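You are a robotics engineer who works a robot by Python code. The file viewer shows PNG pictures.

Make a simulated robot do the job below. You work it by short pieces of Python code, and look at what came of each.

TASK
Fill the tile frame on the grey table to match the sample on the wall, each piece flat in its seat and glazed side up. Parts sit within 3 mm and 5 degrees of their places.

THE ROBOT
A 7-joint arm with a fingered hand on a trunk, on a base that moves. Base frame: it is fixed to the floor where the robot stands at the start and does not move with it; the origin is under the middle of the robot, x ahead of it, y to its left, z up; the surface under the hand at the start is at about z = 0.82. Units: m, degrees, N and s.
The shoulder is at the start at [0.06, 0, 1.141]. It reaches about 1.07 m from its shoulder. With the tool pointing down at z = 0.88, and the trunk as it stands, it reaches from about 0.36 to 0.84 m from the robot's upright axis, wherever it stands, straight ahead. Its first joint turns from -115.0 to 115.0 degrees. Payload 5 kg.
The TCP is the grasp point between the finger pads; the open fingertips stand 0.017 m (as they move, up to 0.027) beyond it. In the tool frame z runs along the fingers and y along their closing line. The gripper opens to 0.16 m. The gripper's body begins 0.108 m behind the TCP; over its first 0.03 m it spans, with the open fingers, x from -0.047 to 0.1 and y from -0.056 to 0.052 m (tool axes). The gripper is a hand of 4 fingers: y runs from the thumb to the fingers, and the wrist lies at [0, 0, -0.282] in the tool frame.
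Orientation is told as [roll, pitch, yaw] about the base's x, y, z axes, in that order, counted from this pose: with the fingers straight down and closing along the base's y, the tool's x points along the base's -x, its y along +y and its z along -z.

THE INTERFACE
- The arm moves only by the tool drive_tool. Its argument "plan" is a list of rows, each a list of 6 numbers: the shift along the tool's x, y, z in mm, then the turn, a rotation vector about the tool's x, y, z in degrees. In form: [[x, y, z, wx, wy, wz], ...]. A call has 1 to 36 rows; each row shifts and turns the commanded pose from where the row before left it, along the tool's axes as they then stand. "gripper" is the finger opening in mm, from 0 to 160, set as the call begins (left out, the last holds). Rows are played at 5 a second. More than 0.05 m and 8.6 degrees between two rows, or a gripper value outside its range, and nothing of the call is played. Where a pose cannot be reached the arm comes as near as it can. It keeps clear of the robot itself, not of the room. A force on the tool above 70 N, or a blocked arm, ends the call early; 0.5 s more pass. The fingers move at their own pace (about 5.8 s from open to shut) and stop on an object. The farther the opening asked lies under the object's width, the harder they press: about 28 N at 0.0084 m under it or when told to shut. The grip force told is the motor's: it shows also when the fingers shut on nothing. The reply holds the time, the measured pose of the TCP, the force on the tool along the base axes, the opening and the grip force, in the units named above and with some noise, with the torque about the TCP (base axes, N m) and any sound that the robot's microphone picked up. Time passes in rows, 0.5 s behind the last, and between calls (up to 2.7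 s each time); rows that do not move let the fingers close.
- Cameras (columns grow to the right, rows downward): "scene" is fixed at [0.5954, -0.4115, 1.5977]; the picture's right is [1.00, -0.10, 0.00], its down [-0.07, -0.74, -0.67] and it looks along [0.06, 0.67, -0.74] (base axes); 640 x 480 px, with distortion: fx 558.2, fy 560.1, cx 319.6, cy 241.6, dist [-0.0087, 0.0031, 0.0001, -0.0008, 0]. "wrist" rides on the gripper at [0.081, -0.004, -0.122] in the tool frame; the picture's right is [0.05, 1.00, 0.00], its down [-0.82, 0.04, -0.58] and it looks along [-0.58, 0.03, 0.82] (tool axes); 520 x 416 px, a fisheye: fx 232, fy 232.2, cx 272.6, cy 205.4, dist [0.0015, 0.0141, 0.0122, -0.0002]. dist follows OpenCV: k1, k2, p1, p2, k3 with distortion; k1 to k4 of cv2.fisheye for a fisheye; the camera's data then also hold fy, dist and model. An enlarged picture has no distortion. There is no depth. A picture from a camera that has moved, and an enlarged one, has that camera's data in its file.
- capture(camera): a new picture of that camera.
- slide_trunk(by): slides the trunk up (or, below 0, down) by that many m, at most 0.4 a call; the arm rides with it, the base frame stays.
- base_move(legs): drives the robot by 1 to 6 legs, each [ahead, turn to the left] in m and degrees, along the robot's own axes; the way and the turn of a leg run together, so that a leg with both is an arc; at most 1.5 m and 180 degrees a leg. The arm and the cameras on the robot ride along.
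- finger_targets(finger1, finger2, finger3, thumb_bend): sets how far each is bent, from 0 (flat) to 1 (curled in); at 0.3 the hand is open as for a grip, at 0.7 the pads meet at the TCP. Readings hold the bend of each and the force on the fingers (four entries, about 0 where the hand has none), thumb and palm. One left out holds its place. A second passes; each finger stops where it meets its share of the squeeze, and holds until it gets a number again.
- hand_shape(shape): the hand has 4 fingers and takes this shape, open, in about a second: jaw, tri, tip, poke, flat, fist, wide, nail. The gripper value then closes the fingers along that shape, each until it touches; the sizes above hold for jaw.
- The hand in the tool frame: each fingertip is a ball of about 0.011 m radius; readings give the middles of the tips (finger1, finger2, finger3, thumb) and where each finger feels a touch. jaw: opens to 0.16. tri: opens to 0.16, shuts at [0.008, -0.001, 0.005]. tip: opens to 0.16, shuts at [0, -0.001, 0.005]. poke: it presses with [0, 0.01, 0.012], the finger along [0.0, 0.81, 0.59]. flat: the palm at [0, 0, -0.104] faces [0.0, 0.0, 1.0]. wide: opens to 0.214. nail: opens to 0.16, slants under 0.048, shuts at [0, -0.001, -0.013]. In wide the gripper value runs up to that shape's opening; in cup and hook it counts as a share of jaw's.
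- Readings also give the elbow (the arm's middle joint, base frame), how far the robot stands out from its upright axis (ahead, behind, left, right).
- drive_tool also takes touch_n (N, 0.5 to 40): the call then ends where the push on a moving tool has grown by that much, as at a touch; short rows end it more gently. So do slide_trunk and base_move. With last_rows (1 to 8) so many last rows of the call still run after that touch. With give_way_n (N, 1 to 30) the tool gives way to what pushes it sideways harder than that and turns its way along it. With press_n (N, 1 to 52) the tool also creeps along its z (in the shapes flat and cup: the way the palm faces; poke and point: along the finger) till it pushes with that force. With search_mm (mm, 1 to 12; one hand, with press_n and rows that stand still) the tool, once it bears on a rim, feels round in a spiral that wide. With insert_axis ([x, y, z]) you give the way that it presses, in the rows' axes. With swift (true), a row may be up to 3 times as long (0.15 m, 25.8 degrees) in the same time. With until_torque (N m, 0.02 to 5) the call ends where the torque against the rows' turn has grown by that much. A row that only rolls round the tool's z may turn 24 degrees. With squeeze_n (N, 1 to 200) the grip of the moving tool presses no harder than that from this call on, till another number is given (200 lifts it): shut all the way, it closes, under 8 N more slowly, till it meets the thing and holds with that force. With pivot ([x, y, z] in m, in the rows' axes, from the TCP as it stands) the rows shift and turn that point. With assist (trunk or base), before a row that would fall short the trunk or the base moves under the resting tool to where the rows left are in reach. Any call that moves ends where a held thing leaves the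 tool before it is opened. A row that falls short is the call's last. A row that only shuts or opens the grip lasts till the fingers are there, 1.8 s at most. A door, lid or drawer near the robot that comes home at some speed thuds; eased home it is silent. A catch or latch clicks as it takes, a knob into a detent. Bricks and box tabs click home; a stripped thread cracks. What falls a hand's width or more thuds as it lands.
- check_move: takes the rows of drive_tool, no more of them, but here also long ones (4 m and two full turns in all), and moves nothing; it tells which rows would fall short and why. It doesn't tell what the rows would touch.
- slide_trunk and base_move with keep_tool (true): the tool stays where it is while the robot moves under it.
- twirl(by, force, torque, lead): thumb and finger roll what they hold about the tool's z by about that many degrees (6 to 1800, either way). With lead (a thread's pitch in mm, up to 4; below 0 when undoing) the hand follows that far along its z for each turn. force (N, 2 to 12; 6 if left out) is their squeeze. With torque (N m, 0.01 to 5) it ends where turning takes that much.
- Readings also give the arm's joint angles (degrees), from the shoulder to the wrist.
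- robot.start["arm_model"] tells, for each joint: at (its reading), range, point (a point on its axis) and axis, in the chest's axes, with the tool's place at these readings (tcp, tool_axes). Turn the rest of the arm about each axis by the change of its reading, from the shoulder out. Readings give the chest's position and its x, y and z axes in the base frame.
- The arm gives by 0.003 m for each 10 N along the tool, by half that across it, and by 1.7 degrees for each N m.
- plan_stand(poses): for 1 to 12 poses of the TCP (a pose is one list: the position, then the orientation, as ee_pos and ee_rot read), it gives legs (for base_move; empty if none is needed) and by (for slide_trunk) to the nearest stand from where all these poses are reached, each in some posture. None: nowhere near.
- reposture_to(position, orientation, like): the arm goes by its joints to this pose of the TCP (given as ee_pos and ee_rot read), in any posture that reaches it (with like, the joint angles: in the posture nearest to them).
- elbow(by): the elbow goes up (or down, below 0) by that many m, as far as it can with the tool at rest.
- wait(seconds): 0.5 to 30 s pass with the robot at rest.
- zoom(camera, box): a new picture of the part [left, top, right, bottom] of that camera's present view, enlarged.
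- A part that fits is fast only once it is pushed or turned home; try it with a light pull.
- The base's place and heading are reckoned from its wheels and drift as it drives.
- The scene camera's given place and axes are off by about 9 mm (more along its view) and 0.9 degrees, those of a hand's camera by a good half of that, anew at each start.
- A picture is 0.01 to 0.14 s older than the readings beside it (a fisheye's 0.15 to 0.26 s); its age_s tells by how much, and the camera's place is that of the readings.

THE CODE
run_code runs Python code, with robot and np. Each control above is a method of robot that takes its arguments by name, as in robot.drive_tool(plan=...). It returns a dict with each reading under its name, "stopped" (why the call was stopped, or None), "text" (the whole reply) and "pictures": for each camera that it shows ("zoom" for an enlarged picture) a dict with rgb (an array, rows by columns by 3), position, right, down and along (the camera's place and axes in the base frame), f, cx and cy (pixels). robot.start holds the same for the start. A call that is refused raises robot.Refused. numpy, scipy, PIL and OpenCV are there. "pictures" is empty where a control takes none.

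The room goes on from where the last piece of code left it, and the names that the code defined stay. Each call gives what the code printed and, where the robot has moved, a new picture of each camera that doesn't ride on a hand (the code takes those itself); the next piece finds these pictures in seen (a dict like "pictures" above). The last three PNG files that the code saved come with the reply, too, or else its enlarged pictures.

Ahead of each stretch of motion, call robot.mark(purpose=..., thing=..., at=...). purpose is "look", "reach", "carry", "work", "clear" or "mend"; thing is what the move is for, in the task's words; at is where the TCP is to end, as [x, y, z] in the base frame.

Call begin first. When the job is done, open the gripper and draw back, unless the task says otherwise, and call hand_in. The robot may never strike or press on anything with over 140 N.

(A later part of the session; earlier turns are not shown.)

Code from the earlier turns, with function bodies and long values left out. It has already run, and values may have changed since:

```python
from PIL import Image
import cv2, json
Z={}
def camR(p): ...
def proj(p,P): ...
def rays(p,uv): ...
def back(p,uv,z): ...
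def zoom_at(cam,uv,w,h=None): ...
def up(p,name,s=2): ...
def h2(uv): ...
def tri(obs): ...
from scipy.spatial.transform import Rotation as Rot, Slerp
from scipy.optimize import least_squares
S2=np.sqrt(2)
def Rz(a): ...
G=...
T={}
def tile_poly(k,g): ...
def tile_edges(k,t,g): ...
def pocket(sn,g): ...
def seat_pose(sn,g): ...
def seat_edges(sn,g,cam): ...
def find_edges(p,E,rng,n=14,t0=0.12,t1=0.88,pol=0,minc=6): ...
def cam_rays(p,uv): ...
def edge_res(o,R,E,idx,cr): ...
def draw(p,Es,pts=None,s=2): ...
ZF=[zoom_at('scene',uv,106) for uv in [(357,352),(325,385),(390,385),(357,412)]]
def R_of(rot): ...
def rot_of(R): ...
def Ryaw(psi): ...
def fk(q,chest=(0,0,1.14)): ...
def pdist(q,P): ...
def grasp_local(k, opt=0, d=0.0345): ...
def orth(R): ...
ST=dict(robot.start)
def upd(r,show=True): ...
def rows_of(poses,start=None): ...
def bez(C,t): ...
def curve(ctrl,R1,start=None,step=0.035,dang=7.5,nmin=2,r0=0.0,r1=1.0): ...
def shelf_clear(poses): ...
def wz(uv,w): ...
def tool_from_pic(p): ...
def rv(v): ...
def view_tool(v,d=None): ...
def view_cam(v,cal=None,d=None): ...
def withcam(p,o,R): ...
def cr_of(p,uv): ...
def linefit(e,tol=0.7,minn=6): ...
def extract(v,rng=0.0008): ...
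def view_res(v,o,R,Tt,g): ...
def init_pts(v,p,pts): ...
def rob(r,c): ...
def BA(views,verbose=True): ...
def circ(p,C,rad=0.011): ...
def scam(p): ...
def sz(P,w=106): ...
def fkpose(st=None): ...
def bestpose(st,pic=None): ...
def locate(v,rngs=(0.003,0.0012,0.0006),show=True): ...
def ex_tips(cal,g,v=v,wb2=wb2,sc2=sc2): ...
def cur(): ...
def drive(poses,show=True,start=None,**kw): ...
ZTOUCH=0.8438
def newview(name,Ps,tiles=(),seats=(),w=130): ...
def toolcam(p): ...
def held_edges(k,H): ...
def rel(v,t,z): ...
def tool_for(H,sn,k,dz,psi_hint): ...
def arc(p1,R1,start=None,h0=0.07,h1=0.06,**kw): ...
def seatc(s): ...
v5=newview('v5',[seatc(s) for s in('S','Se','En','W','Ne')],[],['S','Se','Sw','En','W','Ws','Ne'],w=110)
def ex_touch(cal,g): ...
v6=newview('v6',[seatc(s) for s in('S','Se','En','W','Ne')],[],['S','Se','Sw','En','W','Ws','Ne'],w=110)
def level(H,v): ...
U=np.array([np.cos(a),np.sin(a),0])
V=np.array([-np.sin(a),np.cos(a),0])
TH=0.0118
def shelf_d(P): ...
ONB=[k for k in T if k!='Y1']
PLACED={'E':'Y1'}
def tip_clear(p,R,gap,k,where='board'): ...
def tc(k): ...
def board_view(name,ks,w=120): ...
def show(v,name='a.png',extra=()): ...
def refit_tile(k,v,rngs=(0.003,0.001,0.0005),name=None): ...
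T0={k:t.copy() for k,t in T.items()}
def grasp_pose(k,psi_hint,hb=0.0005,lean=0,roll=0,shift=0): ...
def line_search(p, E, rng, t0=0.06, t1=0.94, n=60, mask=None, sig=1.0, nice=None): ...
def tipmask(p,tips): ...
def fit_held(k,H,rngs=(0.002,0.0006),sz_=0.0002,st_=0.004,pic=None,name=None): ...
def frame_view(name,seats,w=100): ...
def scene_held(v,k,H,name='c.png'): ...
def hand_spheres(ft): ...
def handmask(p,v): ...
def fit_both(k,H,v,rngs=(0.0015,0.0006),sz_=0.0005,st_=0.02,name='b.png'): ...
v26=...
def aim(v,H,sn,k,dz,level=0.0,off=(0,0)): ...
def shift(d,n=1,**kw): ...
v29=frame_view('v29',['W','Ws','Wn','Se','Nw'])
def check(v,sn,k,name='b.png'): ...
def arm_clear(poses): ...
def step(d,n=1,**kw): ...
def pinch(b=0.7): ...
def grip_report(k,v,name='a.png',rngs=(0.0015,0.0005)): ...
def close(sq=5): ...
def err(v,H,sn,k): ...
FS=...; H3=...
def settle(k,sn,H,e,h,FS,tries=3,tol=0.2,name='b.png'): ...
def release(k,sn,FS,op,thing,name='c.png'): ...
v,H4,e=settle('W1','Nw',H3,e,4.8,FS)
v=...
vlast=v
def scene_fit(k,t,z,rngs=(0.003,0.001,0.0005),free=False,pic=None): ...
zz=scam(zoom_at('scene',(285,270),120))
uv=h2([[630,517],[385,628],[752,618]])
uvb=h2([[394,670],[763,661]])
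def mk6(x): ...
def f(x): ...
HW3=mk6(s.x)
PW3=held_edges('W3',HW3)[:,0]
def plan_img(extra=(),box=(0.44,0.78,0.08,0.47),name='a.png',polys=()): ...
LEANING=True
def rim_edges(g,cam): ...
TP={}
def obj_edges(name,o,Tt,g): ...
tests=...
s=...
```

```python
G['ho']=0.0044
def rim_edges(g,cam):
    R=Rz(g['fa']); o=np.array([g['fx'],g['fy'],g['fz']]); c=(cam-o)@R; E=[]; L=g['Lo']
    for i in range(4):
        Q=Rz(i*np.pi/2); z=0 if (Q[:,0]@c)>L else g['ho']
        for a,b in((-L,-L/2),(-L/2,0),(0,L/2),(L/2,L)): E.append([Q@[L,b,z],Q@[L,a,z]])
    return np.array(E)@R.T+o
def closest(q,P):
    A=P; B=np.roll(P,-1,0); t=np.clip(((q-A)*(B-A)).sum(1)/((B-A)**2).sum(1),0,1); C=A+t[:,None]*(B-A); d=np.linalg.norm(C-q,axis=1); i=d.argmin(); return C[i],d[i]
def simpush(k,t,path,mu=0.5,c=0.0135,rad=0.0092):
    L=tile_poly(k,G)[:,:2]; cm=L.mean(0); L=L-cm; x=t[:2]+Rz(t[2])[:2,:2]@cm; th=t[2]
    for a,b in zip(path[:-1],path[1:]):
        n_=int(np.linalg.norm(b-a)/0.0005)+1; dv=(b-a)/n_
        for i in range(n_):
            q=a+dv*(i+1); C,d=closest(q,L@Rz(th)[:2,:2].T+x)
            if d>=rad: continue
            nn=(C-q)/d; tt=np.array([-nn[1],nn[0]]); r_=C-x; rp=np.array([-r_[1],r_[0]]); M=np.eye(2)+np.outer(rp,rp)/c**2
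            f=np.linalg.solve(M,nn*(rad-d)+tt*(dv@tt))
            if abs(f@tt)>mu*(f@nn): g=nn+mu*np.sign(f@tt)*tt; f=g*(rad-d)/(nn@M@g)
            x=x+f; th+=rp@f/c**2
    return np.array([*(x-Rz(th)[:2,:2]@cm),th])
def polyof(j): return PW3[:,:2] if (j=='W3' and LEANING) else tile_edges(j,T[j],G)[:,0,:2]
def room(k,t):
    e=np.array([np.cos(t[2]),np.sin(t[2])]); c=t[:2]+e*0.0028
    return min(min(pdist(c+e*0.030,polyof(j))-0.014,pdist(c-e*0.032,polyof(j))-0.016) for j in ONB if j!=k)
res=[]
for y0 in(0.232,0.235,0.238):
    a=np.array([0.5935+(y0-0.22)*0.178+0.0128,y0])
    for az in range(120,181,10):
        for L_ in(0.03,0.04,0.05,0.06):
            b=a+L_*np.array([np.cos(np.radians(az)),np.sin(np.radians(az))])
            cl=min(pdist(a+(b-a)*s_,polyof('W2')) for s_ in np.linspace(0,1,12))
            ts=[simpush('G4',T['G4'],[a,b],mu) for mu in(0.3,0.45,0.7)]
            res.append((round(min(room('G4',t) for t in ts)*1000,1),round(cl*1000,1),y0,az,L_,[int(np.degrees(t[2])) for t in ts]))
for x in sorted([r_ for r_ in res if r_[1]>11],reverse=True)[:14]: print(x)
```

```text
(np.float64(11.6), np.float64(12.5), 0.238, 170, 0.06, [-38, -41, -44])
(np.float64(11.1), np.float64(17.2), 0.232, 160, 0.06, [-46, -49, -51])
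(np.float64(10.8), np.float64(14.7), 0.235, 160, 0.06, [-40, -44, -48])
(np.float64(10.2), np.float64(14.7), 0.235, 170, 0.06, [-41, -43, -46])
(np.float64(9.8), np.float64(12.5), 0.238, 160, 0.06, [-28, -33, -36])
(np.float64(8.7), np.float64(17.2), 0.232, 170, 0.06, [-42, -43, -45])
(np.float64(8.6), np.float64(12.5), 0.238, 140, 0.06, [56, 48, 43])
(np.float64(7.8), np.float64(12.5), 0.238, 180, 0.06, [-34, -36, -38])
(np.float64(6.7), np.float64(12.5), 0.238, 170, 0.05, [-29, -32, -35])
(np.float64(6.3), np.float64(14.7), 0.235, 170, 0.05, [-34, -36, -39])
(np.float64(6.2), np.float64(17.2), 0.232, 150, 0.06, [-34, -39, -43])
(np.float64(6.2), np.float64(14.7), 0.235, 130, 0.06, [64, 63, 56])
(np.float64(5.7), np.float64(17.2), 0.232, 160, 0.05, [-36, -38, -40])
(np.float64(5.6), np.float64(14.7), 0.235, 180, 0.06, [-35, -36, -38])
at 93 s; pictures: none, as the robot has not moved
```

```python
def az(a): return np.array([np.cos(np.radians(a)),np.sin(np.radians(a)),0])
Rp=Ryaw(-72); f0=np.array([0.6092,0.2365,ZTOUCH+0.002]); pa=f0-Rp@[0,0.0298,0]; pb=pa+0.066*az(137)
print([ (np.round(simpush('G4',T['G4'],[f0[:2],(f0+0.066*az(137))[:2]],mu),3)) for mu in(.3,.5,.7)])
robot.mark(purpose='reach',thing='green triangle tile',at=pa.tolist())
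st=view_tool(vlast); p0=st[0]; ph=pa+[0,0,0.016]
ps=curve([p0+[0,0,0.04],p0+[0,0,0.035]-U*0.02,ph+[0,0,0.03]-V*0.03,ph+[0,0,0.025],ph],Rp,st,r0=0.08,r1=0.9); print(arm_clear(ps),[float(round(p[2],3)) for p,_ in ps])
r=drive(ps,start=st); print(r['fingertips'])
def extract(v,rng=0.0008):
    o,R=view_cam(v); obs={}
    for p in v['pics']:
        pc=withcam(p,o,R); mk_=handmask(pc,v) if 'st' in v and 'tp' in v else None
        for nm in p.get('only',list(v['tiles'])+['s:'+s for s in v['seats']]):
            se=nm.startswith('s:')
            raw=find_edges(pc,obj_edges(nm,o,T,G),rng,pol=1 if se else 0,minc=3 if se else 2,t0=0.15,t1=0.85)
            if len(raw) and mk_ is not None: raw=raw[wristmask(pc,v,raw[:,1:])]
            if len(raw) and se and PLACED: raw=raw[~behind_tiles(pc,raw[:,1:])]
            e=linefit(raw)
            if len(e): obs.setdefault(nm,[]).append((e[:,0].astype(int),cr_of(p,e[:,1:])))
    v['obs']=[(nm,np.concatenate([a for a,b in l]),np.vstack([b for a,b in l])) for nm,l in obs.items()]
def wristmask(p,v,q):
    tp,tR=view_tool(v); S=hand_spheres(v['st']['fingertips']); S=S[S[:,2]>-0.112]; C=S[:,:3]@tR.T+tp
    return (np.linalg.norm(np.cross(rays(p,q)[:,None],(C-p['position'])[None]),axis=2)>S[:,3]).all(1)
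def behind_tiles(p,q):
    out=np.zeros(len(q),bool)
    for sn,k in PLACED.items():
        t=seat_pose(sn,G)[0]; g={**G,'r':G['r']+0.001,'s':G['s']+0.001}
        P=np.vstack([tile_edges(k,t,{**g,'zt':G['fz']+z})[:,0] for z in(0.002,TH)])
        if ((P-p['position'])@p['along']).min()<0.02: continue
        hull=cv2.convexHull(proj(p,P).astype(np.float32)); out|=np.array([cv2.pointPolygonTest(hull,(float(a),float(b)),False)>=0 for a,b in q])
    return out
v=board_view('b',['G4','W2','G3','W4','B1']); show(v); print((view_tool(v)[0]-ph)*1000)
```

```text
[array([0.539, 0.275, 1.087]), array([0.538, 0.286, 0.883]), array([0.539, 0.295, 0.735])]
[104  94  77  59  47  44  45  46  47  50] [0.874, 0.887, 0.892, 0.892, 0.892, 0.89, 0.886, 0.882, 0.874, 0.862]
{'t': 95.2, 'stopped': None, 'ee_pos': [0.5797, 0.2252, 0.8633], 'ee_rot': [-0.2, -0.2, -71.8], 'wrist_force': [0.2, 0.0, 0.4], 'opening': 0.0375, 'finger_force': 0.0, 'finger forces': [0.0, 0.0, 0.1, 0.0, 0.0, 0.0], 'joint angles': [-20.2, 40.0, 4.4, 98.7, -17.3, 48.5, -3.9]}
[[0.0299, 0.125, -0.0148], [0.0011, 0.0304, 0.0064], [-0.03, 0.1191, -0.01], [-0.0001, -0.0327, 0.0041]]
locate b 28 med 0.073 out 1 [ 0.42  0.32 -0.38 -0.17  0.67 -0.36]
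[-0.5683 -2.0371 -0.1956]
at 95 s; pictures: scene, a.png
```

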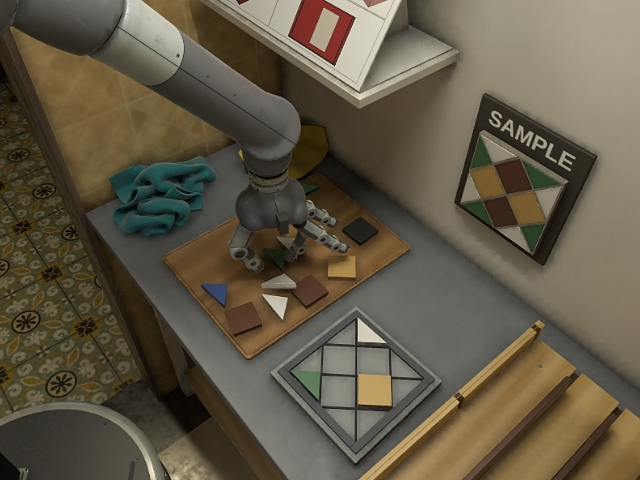

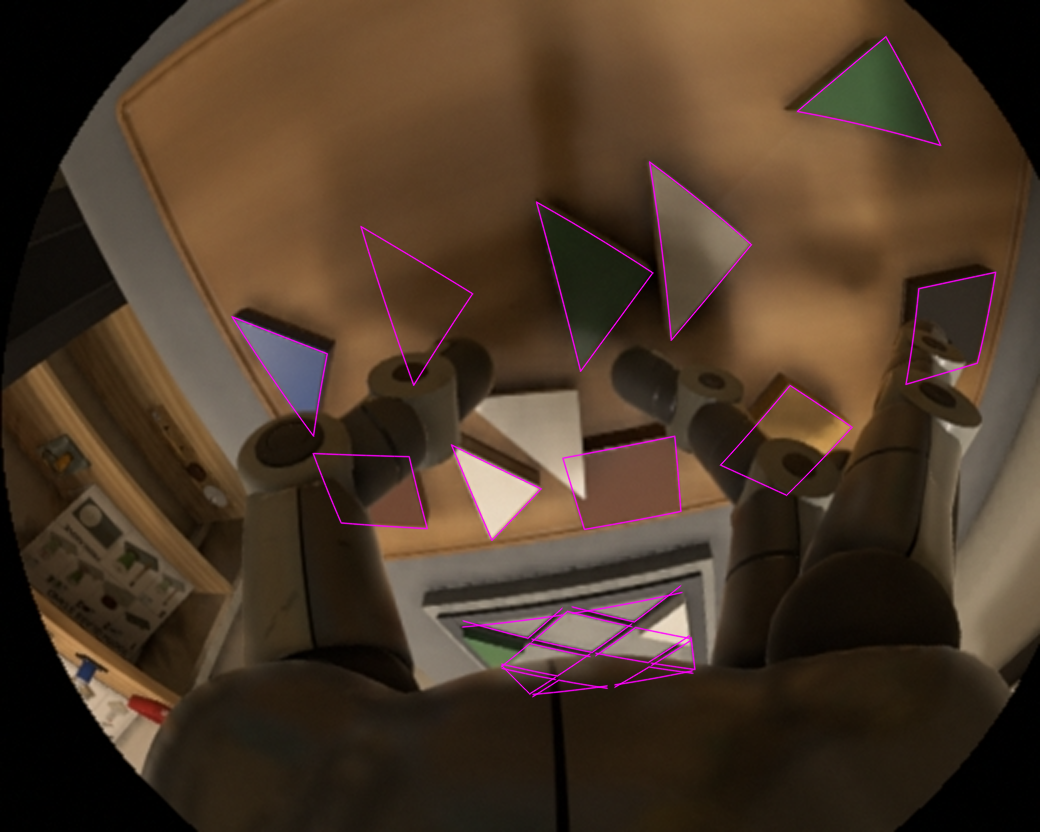

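```python
for sn,k in PLACED.items():
    TP[sn]=scene_fit(k,seat_pose(sn,G)[0],G['fz']+TH,rngs=(0.0015,0.0006)); print('   vs seat',np.round((TP[sn]-seat_pose(sn,G)[0])*[1000,1000,57.3],2))
robot.mark(purpose='work',thing='green triangle tile',at=pb.tolist())
ps=[(pa+[0,0,z],Rp) for z in(0.012,0.006,0.002,0)]+curve([pb],Rp,(pa,Rp),nmin=9)+[(pb+[0,0,z]-az(137)*b_,Rp) for z,b_ in((0.004,0.002),(0.012,0.002),(0.017,0))]
r=drive(ps,start=view_tool(v))
v=board_view('b',['G3','W4','B1','BL']); show(v)
```

```text
Y1 [ 0.7239 -0.0303] 82.6 [-0.01 -0.01  0.02 -0.   -0.03  0.    0.01  0.01]
   vs seat [ 0.63 -0.07 -0.09]
G1 [ 0.6299 -0.0069] 37.1 [0.06 0.1  0.1  0.11 0.05 0.09]
   vs seat [ 0.8   0.19 -0.58]
W1 [0.7238 0.066 ] 217.7 [0.02 0.02 0.04 0.02 0.01 0.03]
   vs seat [-0.81 -0.68 -0.02]
{'t': 98.8, 'stopped': None, 'ee_pos': [0.532, 0.2744, 0.8652], 'ee_rot': [0.1, 0.3, -72.3], 'wrist_force': [0.1, -0.7, 0.2], 'opening': 0.0374, 'finger_force': 0.0, 'finger forces': [0.0, 0.0, 0.0, 0.0, 0.1, 0.0], 'joint angles': [-26.3, 37.3, 4.8, 103.5, -16.1, 45.6, 3.7]}
locate b 22 med 0.055 out 0 [ 0.89 -0.55 -2.31  1.83  0.68 -1.04]
at 99 s; pictures: scene, a.png
```

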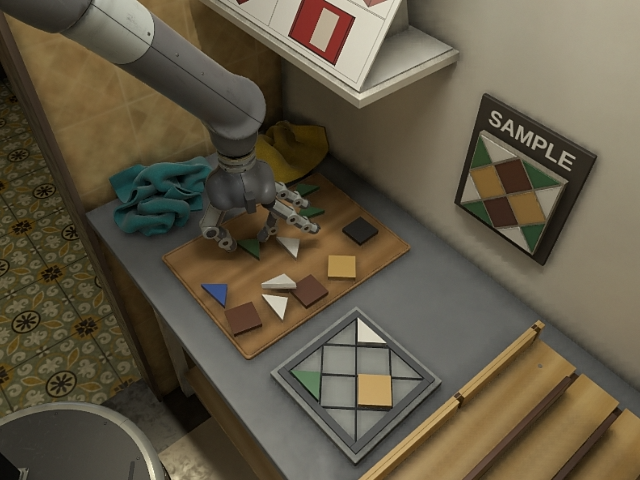

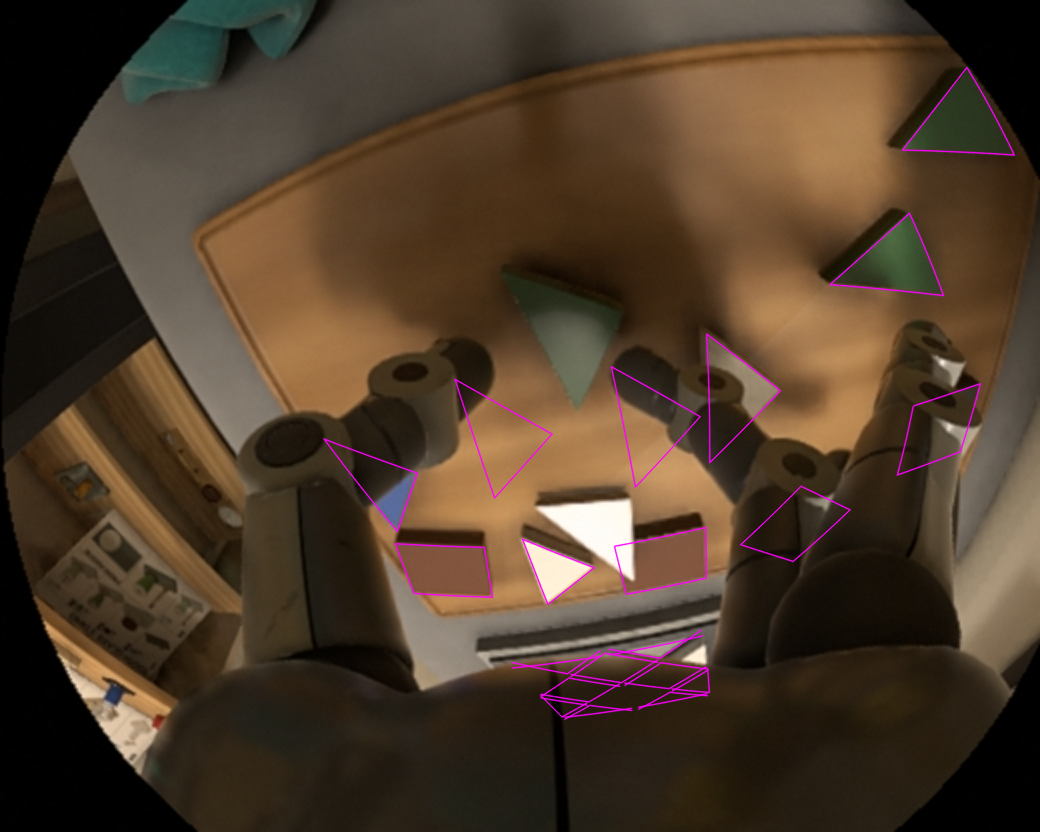

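```python
def from_corners(p,uv):
    P=back(p,uv,G['zt'])[:,:2]; m=(P[1]+P[2])/2; d=P[0]-m; e=P[2]-P[1]; n=np.array([-e[1],e[0]]); n*=np.sign(n@d); return np.array([*(m+d/(1+S2)),np.arctan2(n[1],n[0])])
t=from_corners(withcam(v['full'],*view_cam(v)),h2([[622,314],[502,274],[578,409]])); print(t)
T['G4']=scene_fit('G4',t,G['zt'],rngs=(0.002,0.0006)); print(np.round((scene_fit('W2',T['W2'],G['zt'],rngs=(0.002,0.0006))-T['W2'])*1000,2))
v=board_view('b',['G4','G3','W4','B1','B2']); print(view_tool(v)[0],fkpose()[0]); H=grip_report('G4',v)
pg,Rg,gap=grasp_pose('G4',-50,hb=0,roll=-0.7); print(pg,rot_of(Rg),tip_clear(pg,Rg,0.039,'G4'))
```

```text
[0.538  0.2817 0.815 ]
G4 [0.539  0.2816] 45.8 [ 0.25 -0.04  0.12  0.03 -0.07  0.22]
W2 [0.6135 0.2797] 33.0 [0.03 0.06 0.05 0.06 0.05 0.02]
[-0.13  0.06  2.29]
locate b 34 med 0.045 out 2 [ 1.   -0.54 -2.38  1.34  0.57 -1.22]
[0.5325 0.2731 0.8621] [0.5311 0.2739 0.8641]
held G4 step [0.131, 0.122, 0.134] res [ 0.02 -0.05 -0.02 -0.03 -0.06  0.02] d mm [-0.32  0.54 -0.06] deg [ 0.11 -0.02  0.18]
tips in tile axes mm [[16.5, -16.1, 18.9], [-39.1, 13.8, 21.1]]
[0.5409 0.2836 0.8438] [  0.7     -0.     -44.2146] {'f2': (11.9, 'W2'), 'th': (3.9, 'W3'), 'f1': (17.9, 'G2'), 'f3': (8.3, 'G3'), 'f1s': (29.6, 'G2'), 'f3s': (-1.5, 'G3')}
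at 99 s; pictures: a.png
```

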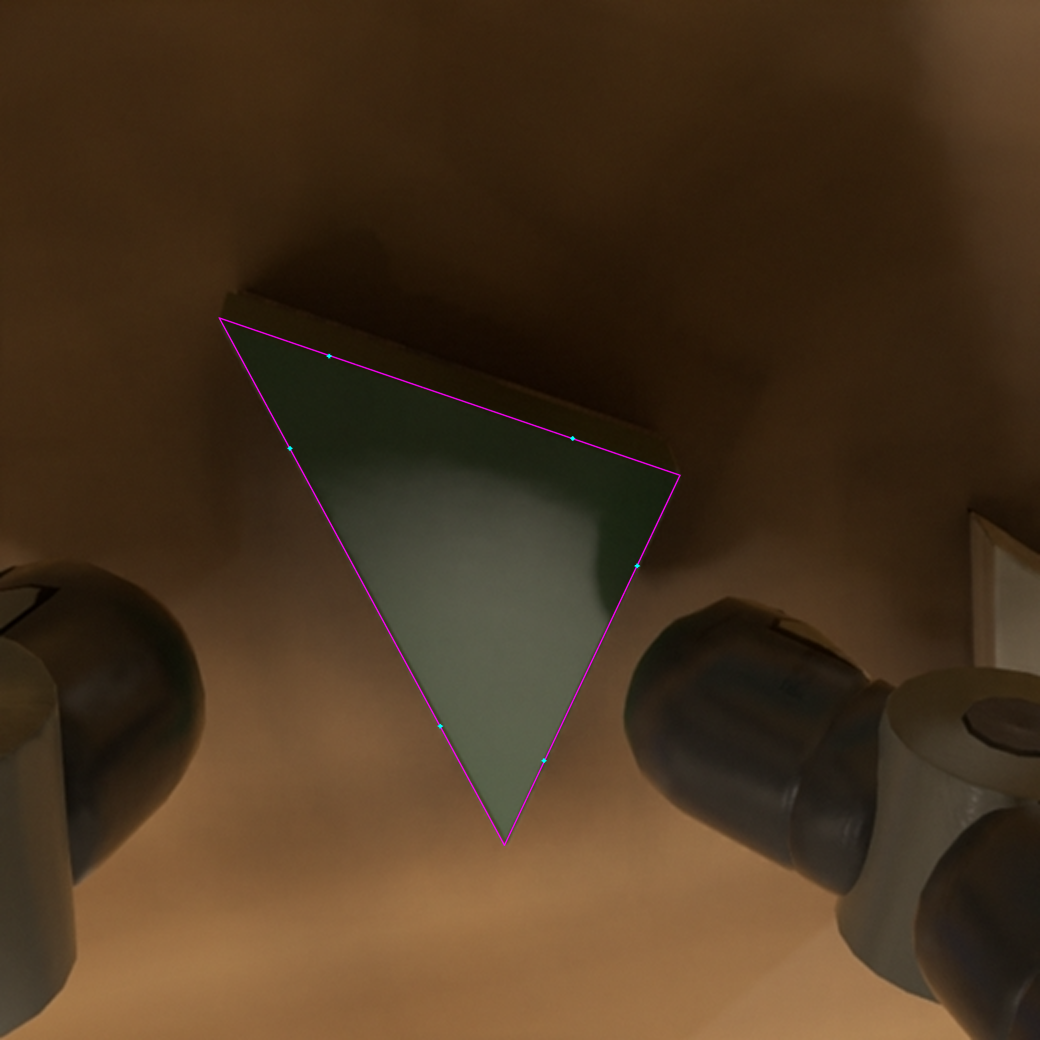

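```python
T['W3']=np.array([*HW3[0][:2],np.radians(71.5)])
def touchdown_poses(pg,Rg): return [(pg+[0,0,z],Rg) for z in(0.010,0.0055,0.0028,0.0014,0.0004,-0.0004,-0.0012,-0.002,-0.0028)]
def lined(k,H):
    ft=np.array(ST['fingertips'])*[0,1,1]; q=(ft[[1,3]]-H[0])@H[1]*1000; a=q[np.argmax(q[:,0])]; return a[1],q[1,2]
robot.mark(purpose='reach',thing='green triangle tile',at=pg.tolist())
st=view_tool(v); ps=curve([pg+[0,0,0.018],pg+[0,0,0.0145]],Rg,st,dang=8)+touchdown_poses(pg,Rg)
r=drive(ps,start=st,touch_n=2); print(r['fingertips'],r.get('touch'))
v=board_view('b',['G4','G3','W4','B1','B2']); H=grip_report('G4',v); lat,el=lined('G4',H)
if abs(lat)<0.8 and r['stopped']:
    close(); v=board_view('b',['G3','G2','W4','B1','B2']); H=grip_report('G4',v)
```

```text
{'t': 102.1, 'stopped': "stopped in row 14: the force on the tool changed by as much as was asked; the commanded pose now lies on the row's line, as far along as the tool got", 'ee_pos': [0.5413, 0.2846, 0.8459], 'ee_rot': [0.4, -0.1, -44.2], 'wrist_force': [0.0, 0.6, 1.1], 'opening': 0.0375, 'finger_force': 0.1, 'finger forces': [0.0, 0.0, 0.1, 0.1, 0.6, 0.0], 'joint angles': [-22.2, 41.1, 10.7, 100.7, -22.9, 45.1, -18.5]}
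[[0.0299, 0.125, -0.0148], [-0.0006, 0.0287, 0.0068], [-0.03, 0.1191, -0.01], [-0.0001, -0.0327, 0.0041]] [None, None, None, [0.0005, -0.0363, 0.0193]]
locate b 20 med 0.063 out 1 [-0.35  0.67 -0.68  1.24  1.42  0.45]
held G4 step [0.126, 0.136, 0.128] res [-0.07 -0.07 -0.1  -0.1  -0.06 -0.09] d mm [-0.03  0.18 -0.29] deg [0.24 0.01 0.21]
tips in tile axes mm [[33.0, -0.4, 1.3], [-28.4, -0.1, 3.5]]
{'t': 103.2, 'stopped': None, 'ee_pos': [0.5411, 0.2845, 0.8458], 'ee_rot': [0.4, -0.1, -44.2], 'wrist_force': [-1.0, -0.7, -0.1], 'opening': 0.0286, 'finger_force': 4.6, 'finger forces': [0.0, 5.0, 0.0, 0.1, 5.7, 0.0], 'joint angles': [-22.2, 41.1, 10.7, 100.7, -22.9, 45.1, -18.5]}
[0.1, 0.64, 0.1, 0.62] [[0.0303, 0.1159, -0.007], [0.0002, 0.0232, 0.0066], [-0.03, 0.1144, -0.0059], [-0.0002, -0.0278, 0.0039]] [None, [0.0009, 0.0146, 0.0072], None, [0.0005, -0.0199, 0.008]] [-0.24, -0.12, 0.62]
locate b 20 med 0.051 out 2 [-0.42  0.4  -0.88  0.85  1.19  1.38]
held G4 step [0.126, 0.147, 0.124] res [-0.04  0.08  0.09 -0.05 -0.03  0.06] d mm [-0.08  0.45  0.08] deg [-0.03 -0.09  1.11]
tips in tile axes mm [[27.3, -1.1, 0.8], [-23.8, -0.2, 3.2]]
at 103 s; pictures: scene, a.png
```

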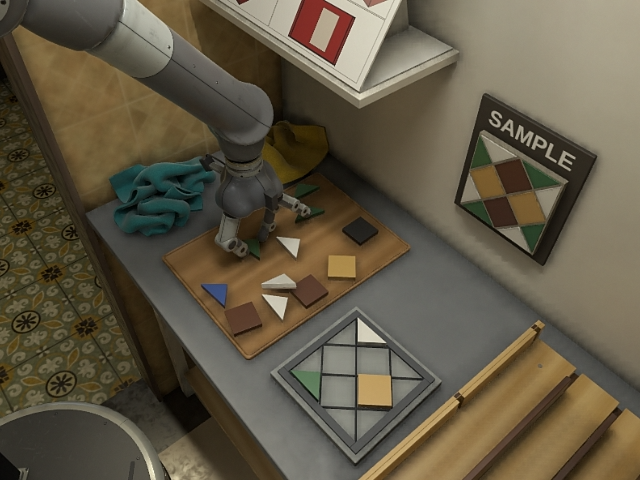

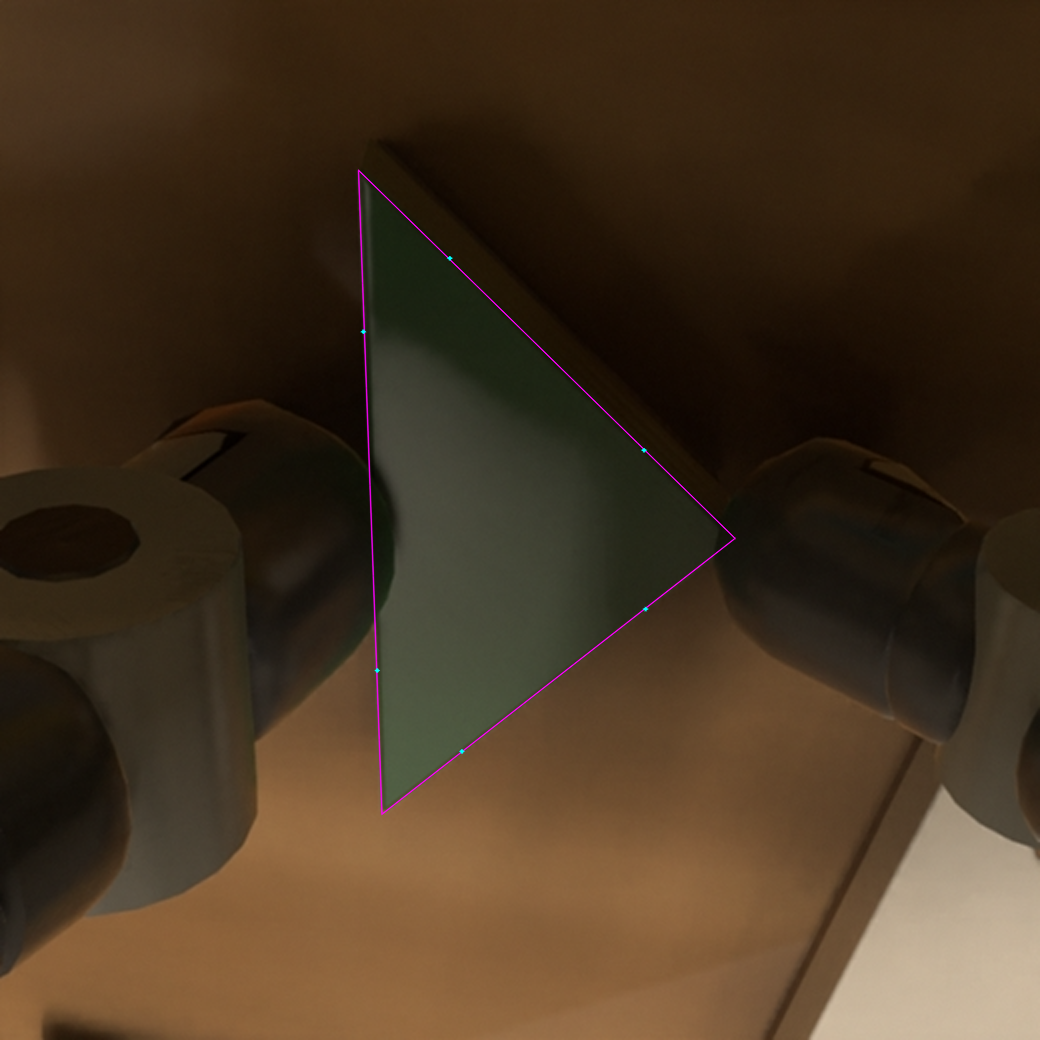

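```python
ONB.remove('G4')
def frame_view(name,seats,w=100,rimw=110):
    fo=np.array([G['fx'],G['fy'],G['fz']]); Rf=Rz(G['fa']); v=newview(name,[],[],[]); fc=withcam(v['full'],*view_cam(v)); pics=[]
    def vis(P):
        uv=proj(fc,P); d=np.array(P)-fc['position']; return d@fc['along']/np.linalg.norm(d)>0.72 and 20<uv[0,1]<320
    for s in seats:
        if vis(seatc(s)): pics.append({**wz(proj(fc,seatc(s))[0],w),'only':['s:'+s]})
    for s in TP:
        if vis(seatc(s)): pics.append({**wz(proj(fc,np.array(seatc(s))+[0,0,TH])[0],w+15),'only':['p:'+s]})
    for a,b in((1,.5),(1,-.5),(-1,.5),(-1,-.5),(.5,1),(-.5,1),(.5,-1),(-.5,-1)):
        P=fo+Rf@[a*G['Lo'],b*G['Lo'],0]
        if vis(P): pics.append({**wz(proj(fc,P)[0],rimw),'only':['s:rim']})
    v['pics']=pics; locate(v,(0.002,0.001,0.0006)); return v
def lift(k,H,rows=(3,6,7,5)):
    r=upd(robot.drive_tool(plan=[[0,0,-z,0,0,0] for z in rows])); print(r['bend'],r.get('touch'))
    H2,_=fit_held(k,H,name='b.png',rngs=(0.001,0.0005),sz_=0.0004,st_=0.01)
    ok=(not r['stopped']) and np.linalg.norm(H2[0]-H[0])<0.001 and Rot.from_matrix(H[1].T@H2[1]).magnitude()<0.025
    return H2,ok
p1,R1=tool_for(H,'Es','G4',0.006,38); robot.mark(purpose='carry',thing='green triangle tile',at=p1.tolist())
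H2,ok=lift('G4',H)
if ok:
    p1,R1=tool_for((H2[0],H[1]),'Es','G4',0.014,38); ps=arc(p1,R1,None,h0=0.02,h1=0.014,step=0.03); print(arm_clear(ps))
    r=drive(ps); print(r['bend'],r.get('touch'))
    if not r['stopped']:
        FS=['S','Se','W','Ws','En']; v=frame_view('f',FS); show(v,extra=[rim_edges(G,view_cam(v)[0])]); H3=fit_both('G4',H2,v,rngs=(0.001,0.0005),sz_=0.0004,st_=0.01); e=err(v,H3,'Es','G4')
```

```text
{'t': 104.5, 'stopped': None, 'ee_pos': [0.5399, 0.2853, 0.8645], 'ee_rot': [0.4, -0.1, -44.3], 'wrist_force': [0.2, 1.1, -0.5], 'opening': 0.0272, 'finger_force': 4.4, 'finger forces': [0.0, 5.1, 0.0, 0.0, 5.0, 0.1], 'joint angles': [-21.9, 38.8, 11.1, 101.1, -22.9, 47.3, -19.5]}
[0.23, 0.64, 0.19, 0.63] [None, [0.0009, 0.015, 0.007], None, [0.0001, -0.018, 0.007]]
held G4 step [0.112, 0.177, 0.178] res [-0.11  0.1   0.09 -0.1  -0.04  0.03] d mm [-0.01  0.09 -0.01] deg [ 0.09 -0.73 -0.04]
[ 51  52  55  58  62  66  71  75  85 100 119 139 159 179 197 212 225 231]
{'t': 108.5, 'stopped': None, 'ee_pos': [0.7053, -0.068, 0.8682], 'ee_rot': [0.1, 0.1, 36.9], 'wrist_force': [-0.5, -0.3, -0.3], 'opening': 0.0274, 'finger_force': 4.7, 'finger forces': [0.1, 4.8, 0.0, 0.0, 4.7, 0.1], 'joint angles': [21.8, 51.7, 25.1, 79.7, -41.4, 63.3, -134.8]}
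[0.23, 0.63, 0.21, 0.63] [None, [0.0011, 0.016, 0.0071], None, [0.0002, -0.0177, 0.0075]]
locate f 76 med 0.037 out 6 [ 0.64 -0.23 -0.21  5.5  -0.5  -6.94]
both G4 [0.071, 0.158, 0.106] [0.131, 0.085, 0.089] res [-0.12 -0.04  0.02 -0.01 -0.09 -0.16  0.13  0.03  0.02 -0.12  0.16  0.15] d mm [0.26 0.23 0.63] deg [ 0.77  0.1  -0.07]
tile vs seat: xy mm [ 0.28 -0.25] height 14.69 yaw -0.26 tilt [ 0.91 -0.06] gaps [0.96 0.29 0.95] corner z [14.9 14.9 14.2]
at 108 s; pictures: scene, a.png, b.png
```

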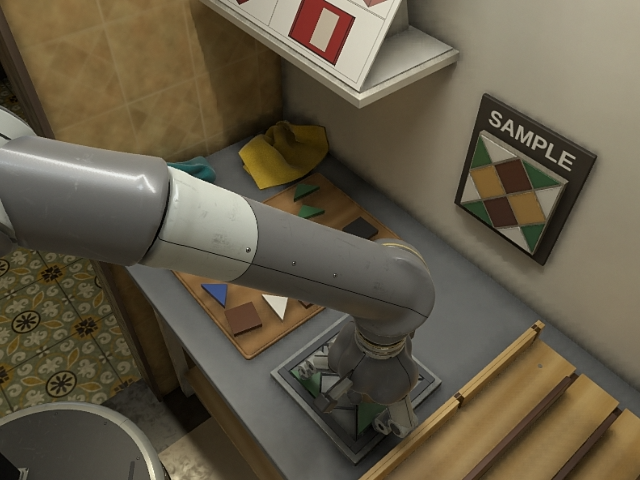

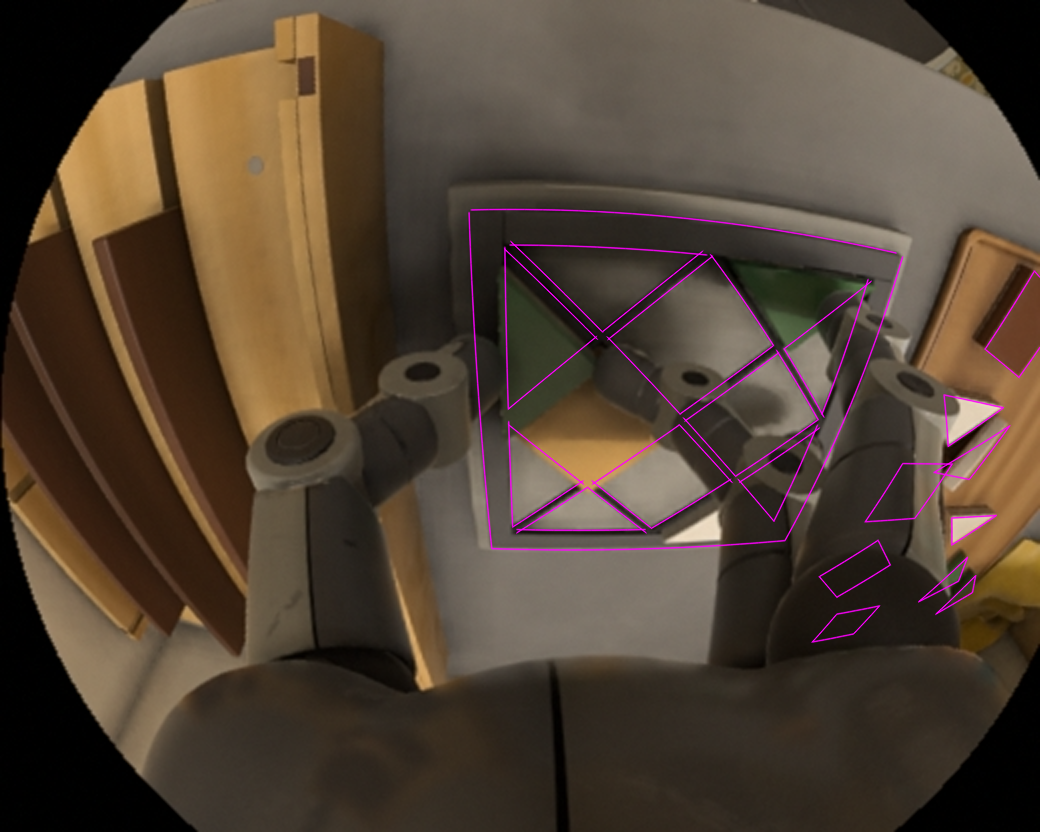

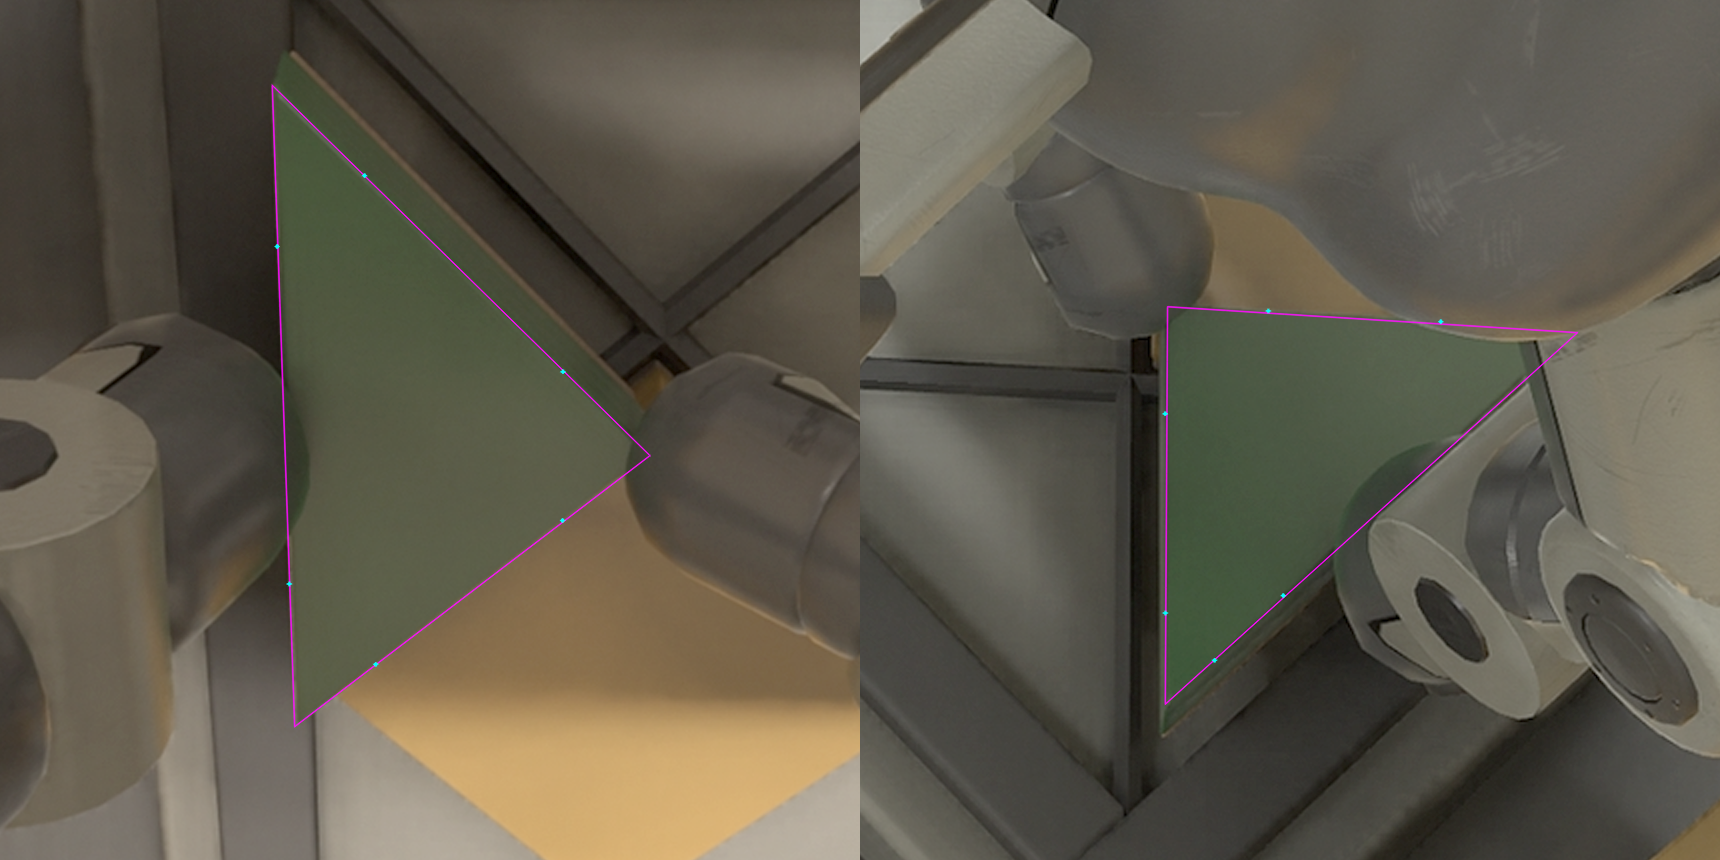

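```python
def resid(v):
    o,R=view_cam(v)
    for nm,i,c in v['obs']: print(nm,i[::2],np.round(edge_res(o,R,obj_edges(nm,o,T,G),i,c),2))
resid(v)
def relocate(v,keep):
    u={**v,'obs':[o for o in v['obs'] if keep(o[0])]}
    f=lambda d: np.r_[rob(view_res(u,*view_cam(u,None,d),T,G)/0.12,1.5),d/([0.0007]*3+[0.002]*3)]
    u['d']=least_squares(f,np.zeros(6),x_scale=1e-3).x; print(np.round(u['d']*1000,2)); return u
u=relocate(v,lambda n:n!='s:rim' and n[0]=='s'); resid({**v,'d':u['d']}); err(u,H2,'Es','G4'); err(v,H2,'Es','G4');
```

```text
s:S [0 1 2] [ 0.07  0.08  0.    0.07 -0.07 -0.06]
s:Se [0 1 2] [ 0.03  0.03 -0.1  -0.1   0.03  0.01]
s:W [2 3] [ 0.02  0.01 -0.15 -0.16]
s:Ws [0] [0.04 0.03]
s:En [1 2] [-0.27 -0.27 -0.    0.  ]
p:E [0 3] [-0.01 -0.01 -0.22 -0.22]
p:Sw [1 2] [ 0.48  0.39 -0.13 -0.35]
p:Nw [0 1] [ 0.16  0.16 -0.04 -0.05]
s:rim [ 1  2  0  1  2 14 15  7  8  9 10 11 12  7  8  9  0 14 15 11 12] [ 0.   -0.01 -0.01 -0.    0.02  0.02  0.01 -0.   -0.   -0.01 -0.07 -0.07 -0.05 -0.07  0.03  0.02 -0.28 -0.46  0.02  0.03 -0.01  0.03  0.05  0.04 -0.04 -0.06
  0.04  0.03 -0.44 -0.36  0.04 -0.03 -0.04 -0.02 -0.03 -0.04 -0.01 -0.03  0.09  0.08 -0.01 -0.04]
[ 0.59 -0.34  0.31  0.78 -1.   -6.63]
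s:S [0 1 2] [-0.05 -0.05  0.03  0.1   0.01  0.01]
s:Se [0 1 2] [-0.05 -0.06 -0.04 -0.08  0.18  0.13]
s:W [2 3] [ 0.04  0.04 -0.03 -0.05]
s:Ws [0] [ 0.01 -0.  ]
s:En [1 2] [-0.06 -0.09 -0.01 -0.03]
p:E [0 3] [-0.01 -0.02 -0.01 -0.07]
p:Sw [1 2] [ 0.6   0.48 -0.18 -0.39]
p:Nw [0 1] [ 0.32  0.31 -0.2  -0.25]
s:rim [ 1  2  0  1  2 14 15  7  8  9 10 11 12  7  8  9  0 14 15 11 12] [ 0.1   0.06  0.23  0.17 -0.04 -0.1   0.1   0.02  0.19  0.16 -0.29 -0.31 -0.24 -0.29  0.14  0.14 -0.47 -0.65 -0.12 -0.13 -0.1  -0.08  0.   -0.03 -0.32 -0.34
  0.15  0.15 -0.63 -0.55 -0.11 -0.18 -0.09 -0.14 -0.25 -0.27 -0.2  -0.24  0.05  0.01 -0.29 -0.34]
tile vs seat: xy mm [ 0.69 -0.39] height 14.59 yaw -0.17 tilt [ 0.34 -0.33] gaps [ 1.44 -0.03  1.06] corner z [14.7 14.5 14.4]
tile vs seat: xy mm [ 0.72 -0.2 ] height 14.05 yaw -0.19 tilt [ 0.37 -0.6 ] gaps [1.43 0.1  0.86] corner z [14.3 13.8 13.9]
at 108 s; pictures: none, as the robot has not moved
```

```python
def locate(v,rngs=(0.003,0.0012,0.0006),show=True):
    for rng in rngs:
        extract(v,rng); wt=np.concatenate([np.full(len(i),0.35 if nm=='s:rim' else 0.7 if nm.startswith('p:') else 1.) for nm,i,c in v['obs']])
        f=lambda d: np.r_[rob(wt*view_res(v,*view_cam(v,None,d),T,G)/(rng*200),1.5),d/([0.0008]*3+[0.002,0.002,0.004])]
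        v['d']=least_squares(f,v['d'],x_scale=1e-3).x
    r=view_res(v,*view_cam(v),T,G)
    if show: print('locate',v['name'],len(r),'med',round(np.median(np.abs(r)),3),'out',int((np.abs(r)>0.3).sum()),np.round(v['d']*1000,2))
def lower(e,hs,xy=None,tn=1.8):
    R=cur()[1]; xy=e['xy'] if xy is None else np.array(xy); rows=[]; h=e['h']
    for i,hh in enumerate(hs):
        f=[0.7,0.3][i] if i<2 else 0; rows.append([*map(float,R.T@[-xy[0]*f,-xy[1]*f,hh-h]),0,0,0]); h=hh
    r=upd(robot.drive_tool(plan=rows,touch_n=tn)); print(r['bend'],r.get('touch')); return r
lower(e,[13,11.8,10.6,9.4,8.2,7,6,5.2],xy=[0.5,-0.25])
v=frame_view('f',FS); H4=fit_both('G4',H2,v,rngs=(0.001,0.0005),sz_=0.0003,st_=0.008); e=err(v,H4,'Es','G4'); err(v,H2,'Es','G4');
```

```text
{'t': 109.7, 'stopped': "stopped in row 4: the force on the tool changed by as much as was asked; the commanded pose now lies on the row's line, as far along as the tool got", 'ee_pos': [0.7065, -0.0676, 0.8671], 'ee_rot': [0.2, 0.2, 36.8], 'wrist_force': [-0.3, 0.2, 0.3], 'opening': 0.027, 'finger_force': 4.8, 'finger forces': [0.0, 6.2, 0.0, 0.0, 4.8, 0.1], 'joint angles': [21.8, 51.9, 25.0, 79.7, -41.4, 63.1, -134.6]}
[0.23, 0.63, 0.21, 0.63] [None, [0.0005, 0.0176, 0.0092], None, [0.0, -0.0178, 0.007]]
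locate f 72 med 0.046 out 4 [ 0.15  0.5  -0.49  1.24 -0.63  0.67]
both G4 [0.076, 0.175, 0.106] [0.137, 0.083, 0.083] res [-0.15 -0.06 -0.03 -0.03 -0.   -0.03  0.12  0.07  0.05 -0.04 -0.04  0.02] d mm [0.13 0.08 0.16] deg [ 0.43 -0.15 -0.01]
tile vs seat: xy mm [ 0.04 -0.23] height 11.9 yaw 0.08 tilt [ 0.83 -0.21] gaps [0.85 0.55 0.98] corner z [12.1 12.  11.4]
tile vs seat: xy mm [ 0.27 -0.25] height 11.74 yaw 0.08 tilt [ 0.4  -0.35] gaps [1.08 0.39 0.96] corner z [11.9 11.7 11.6]
at 110 s; pictures: scene, b.png
```

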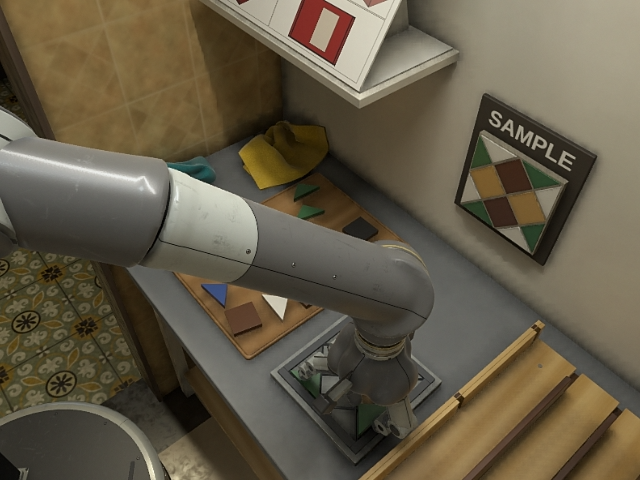

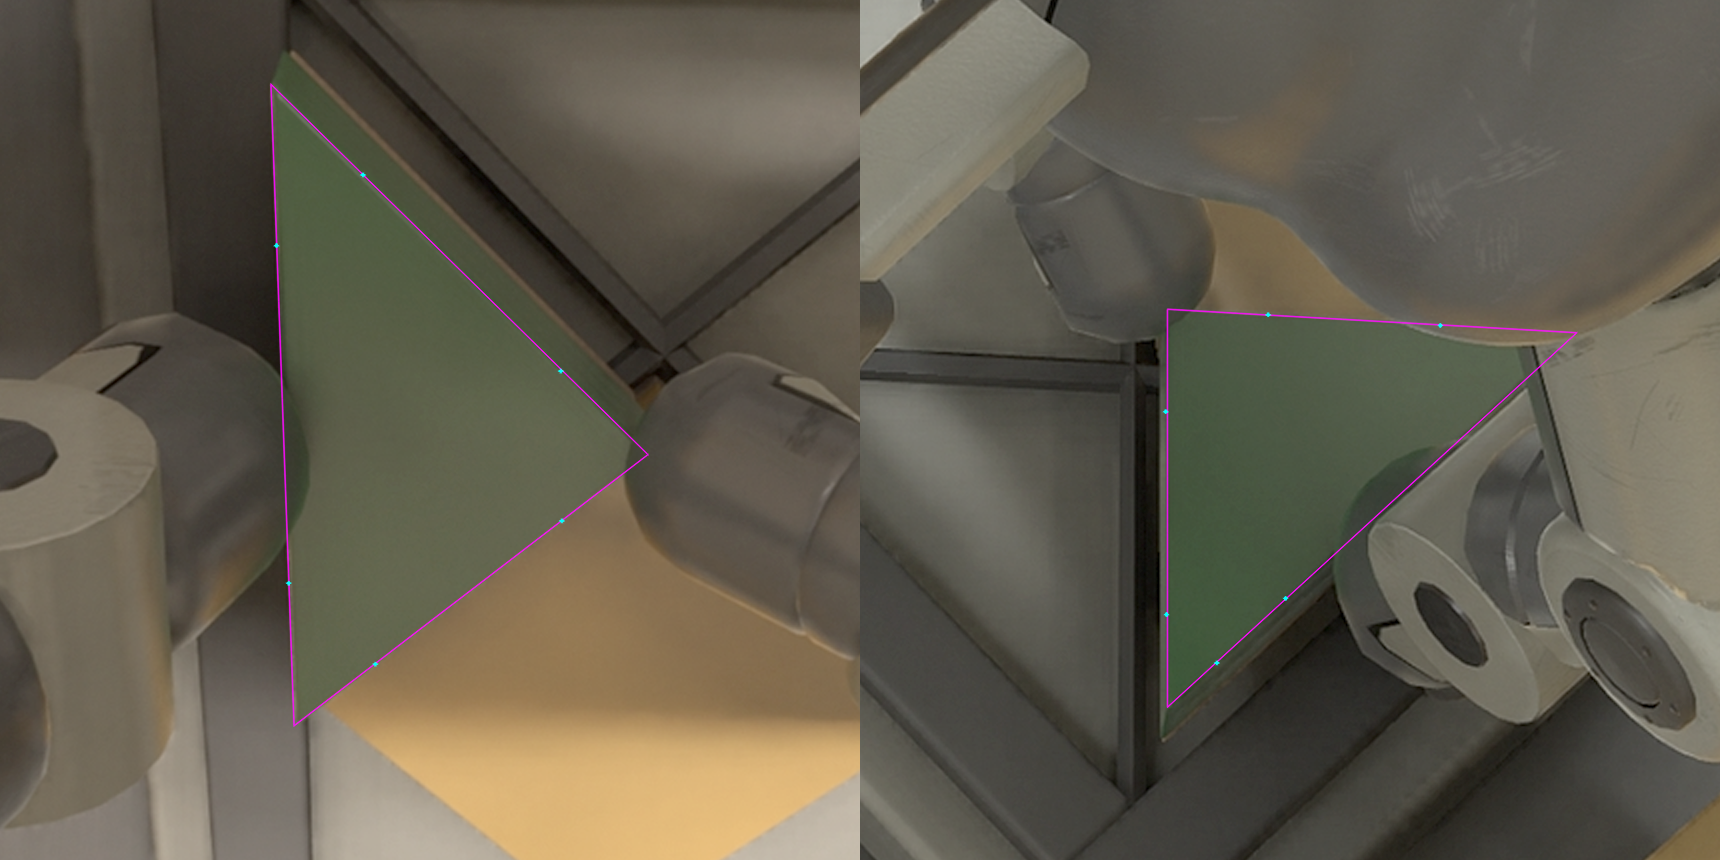

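```python
v=release('G4','Es',FS,38,'green triangle tile'); print(ST['text'].splitlines()[-2:])
```

```text
{'t': 111.0, 'stopped': None, 'ee_pos': [0.7062, -0.0664, 0.8666], 'ee_rot': [0.1, 0.2, 36.8], 'wrist_force': [0.2, -0.3, -0.2], 'opening': 0.0373, 'finger_force': 0.0, 'finger forces': [0.0, 0.1, 0.0, 0.0, 0.1, 0.0], 'joint angles': [21.7, 51.9, 25.0, 79.7, -41.4, 63.1, -134.5]}
[0.02, 0.6, 0.06, 0.61] [[0.0299, 0.1236, -0.0141], [0.0, 0.029, 0.0067], [-0.0302, 0.1186, -0.0096], [0.0002, -0.0319, 0.0041]] None
locate f 80 med 0.085 out 5 [ 0.17  0.42 -0.48  0.79 -0.4   0.8 ]
both G4 [0.092, 0.246, 0.377] [0.465, 0.116, 0.41] res [-0.1  -0.06 -0.07  0.    0.   -0.05  0.25  0.25  0.04  0.01  0.04 -0.  ] d mm [-0.23  0.32  0.91] deg [ 0.34 -0.09 -0.54]
tile vs seat: xy mm [-0.18 -0.4 ] height 0.91 yaw -0.54 tilt [0.32 0.14] gaps [0.37 0.29 1.1 ] corner z [0.9 1.1 0.7]
['chest position: [-0.0003, -0.0009, 1.1406]', 'chest axes: [[1.0, 0.0, 0.0], [0.0, 1.0, 0.0], [0.0, 0.0, 1.0]]']
at 111 s; pictures: scene, c.png
```

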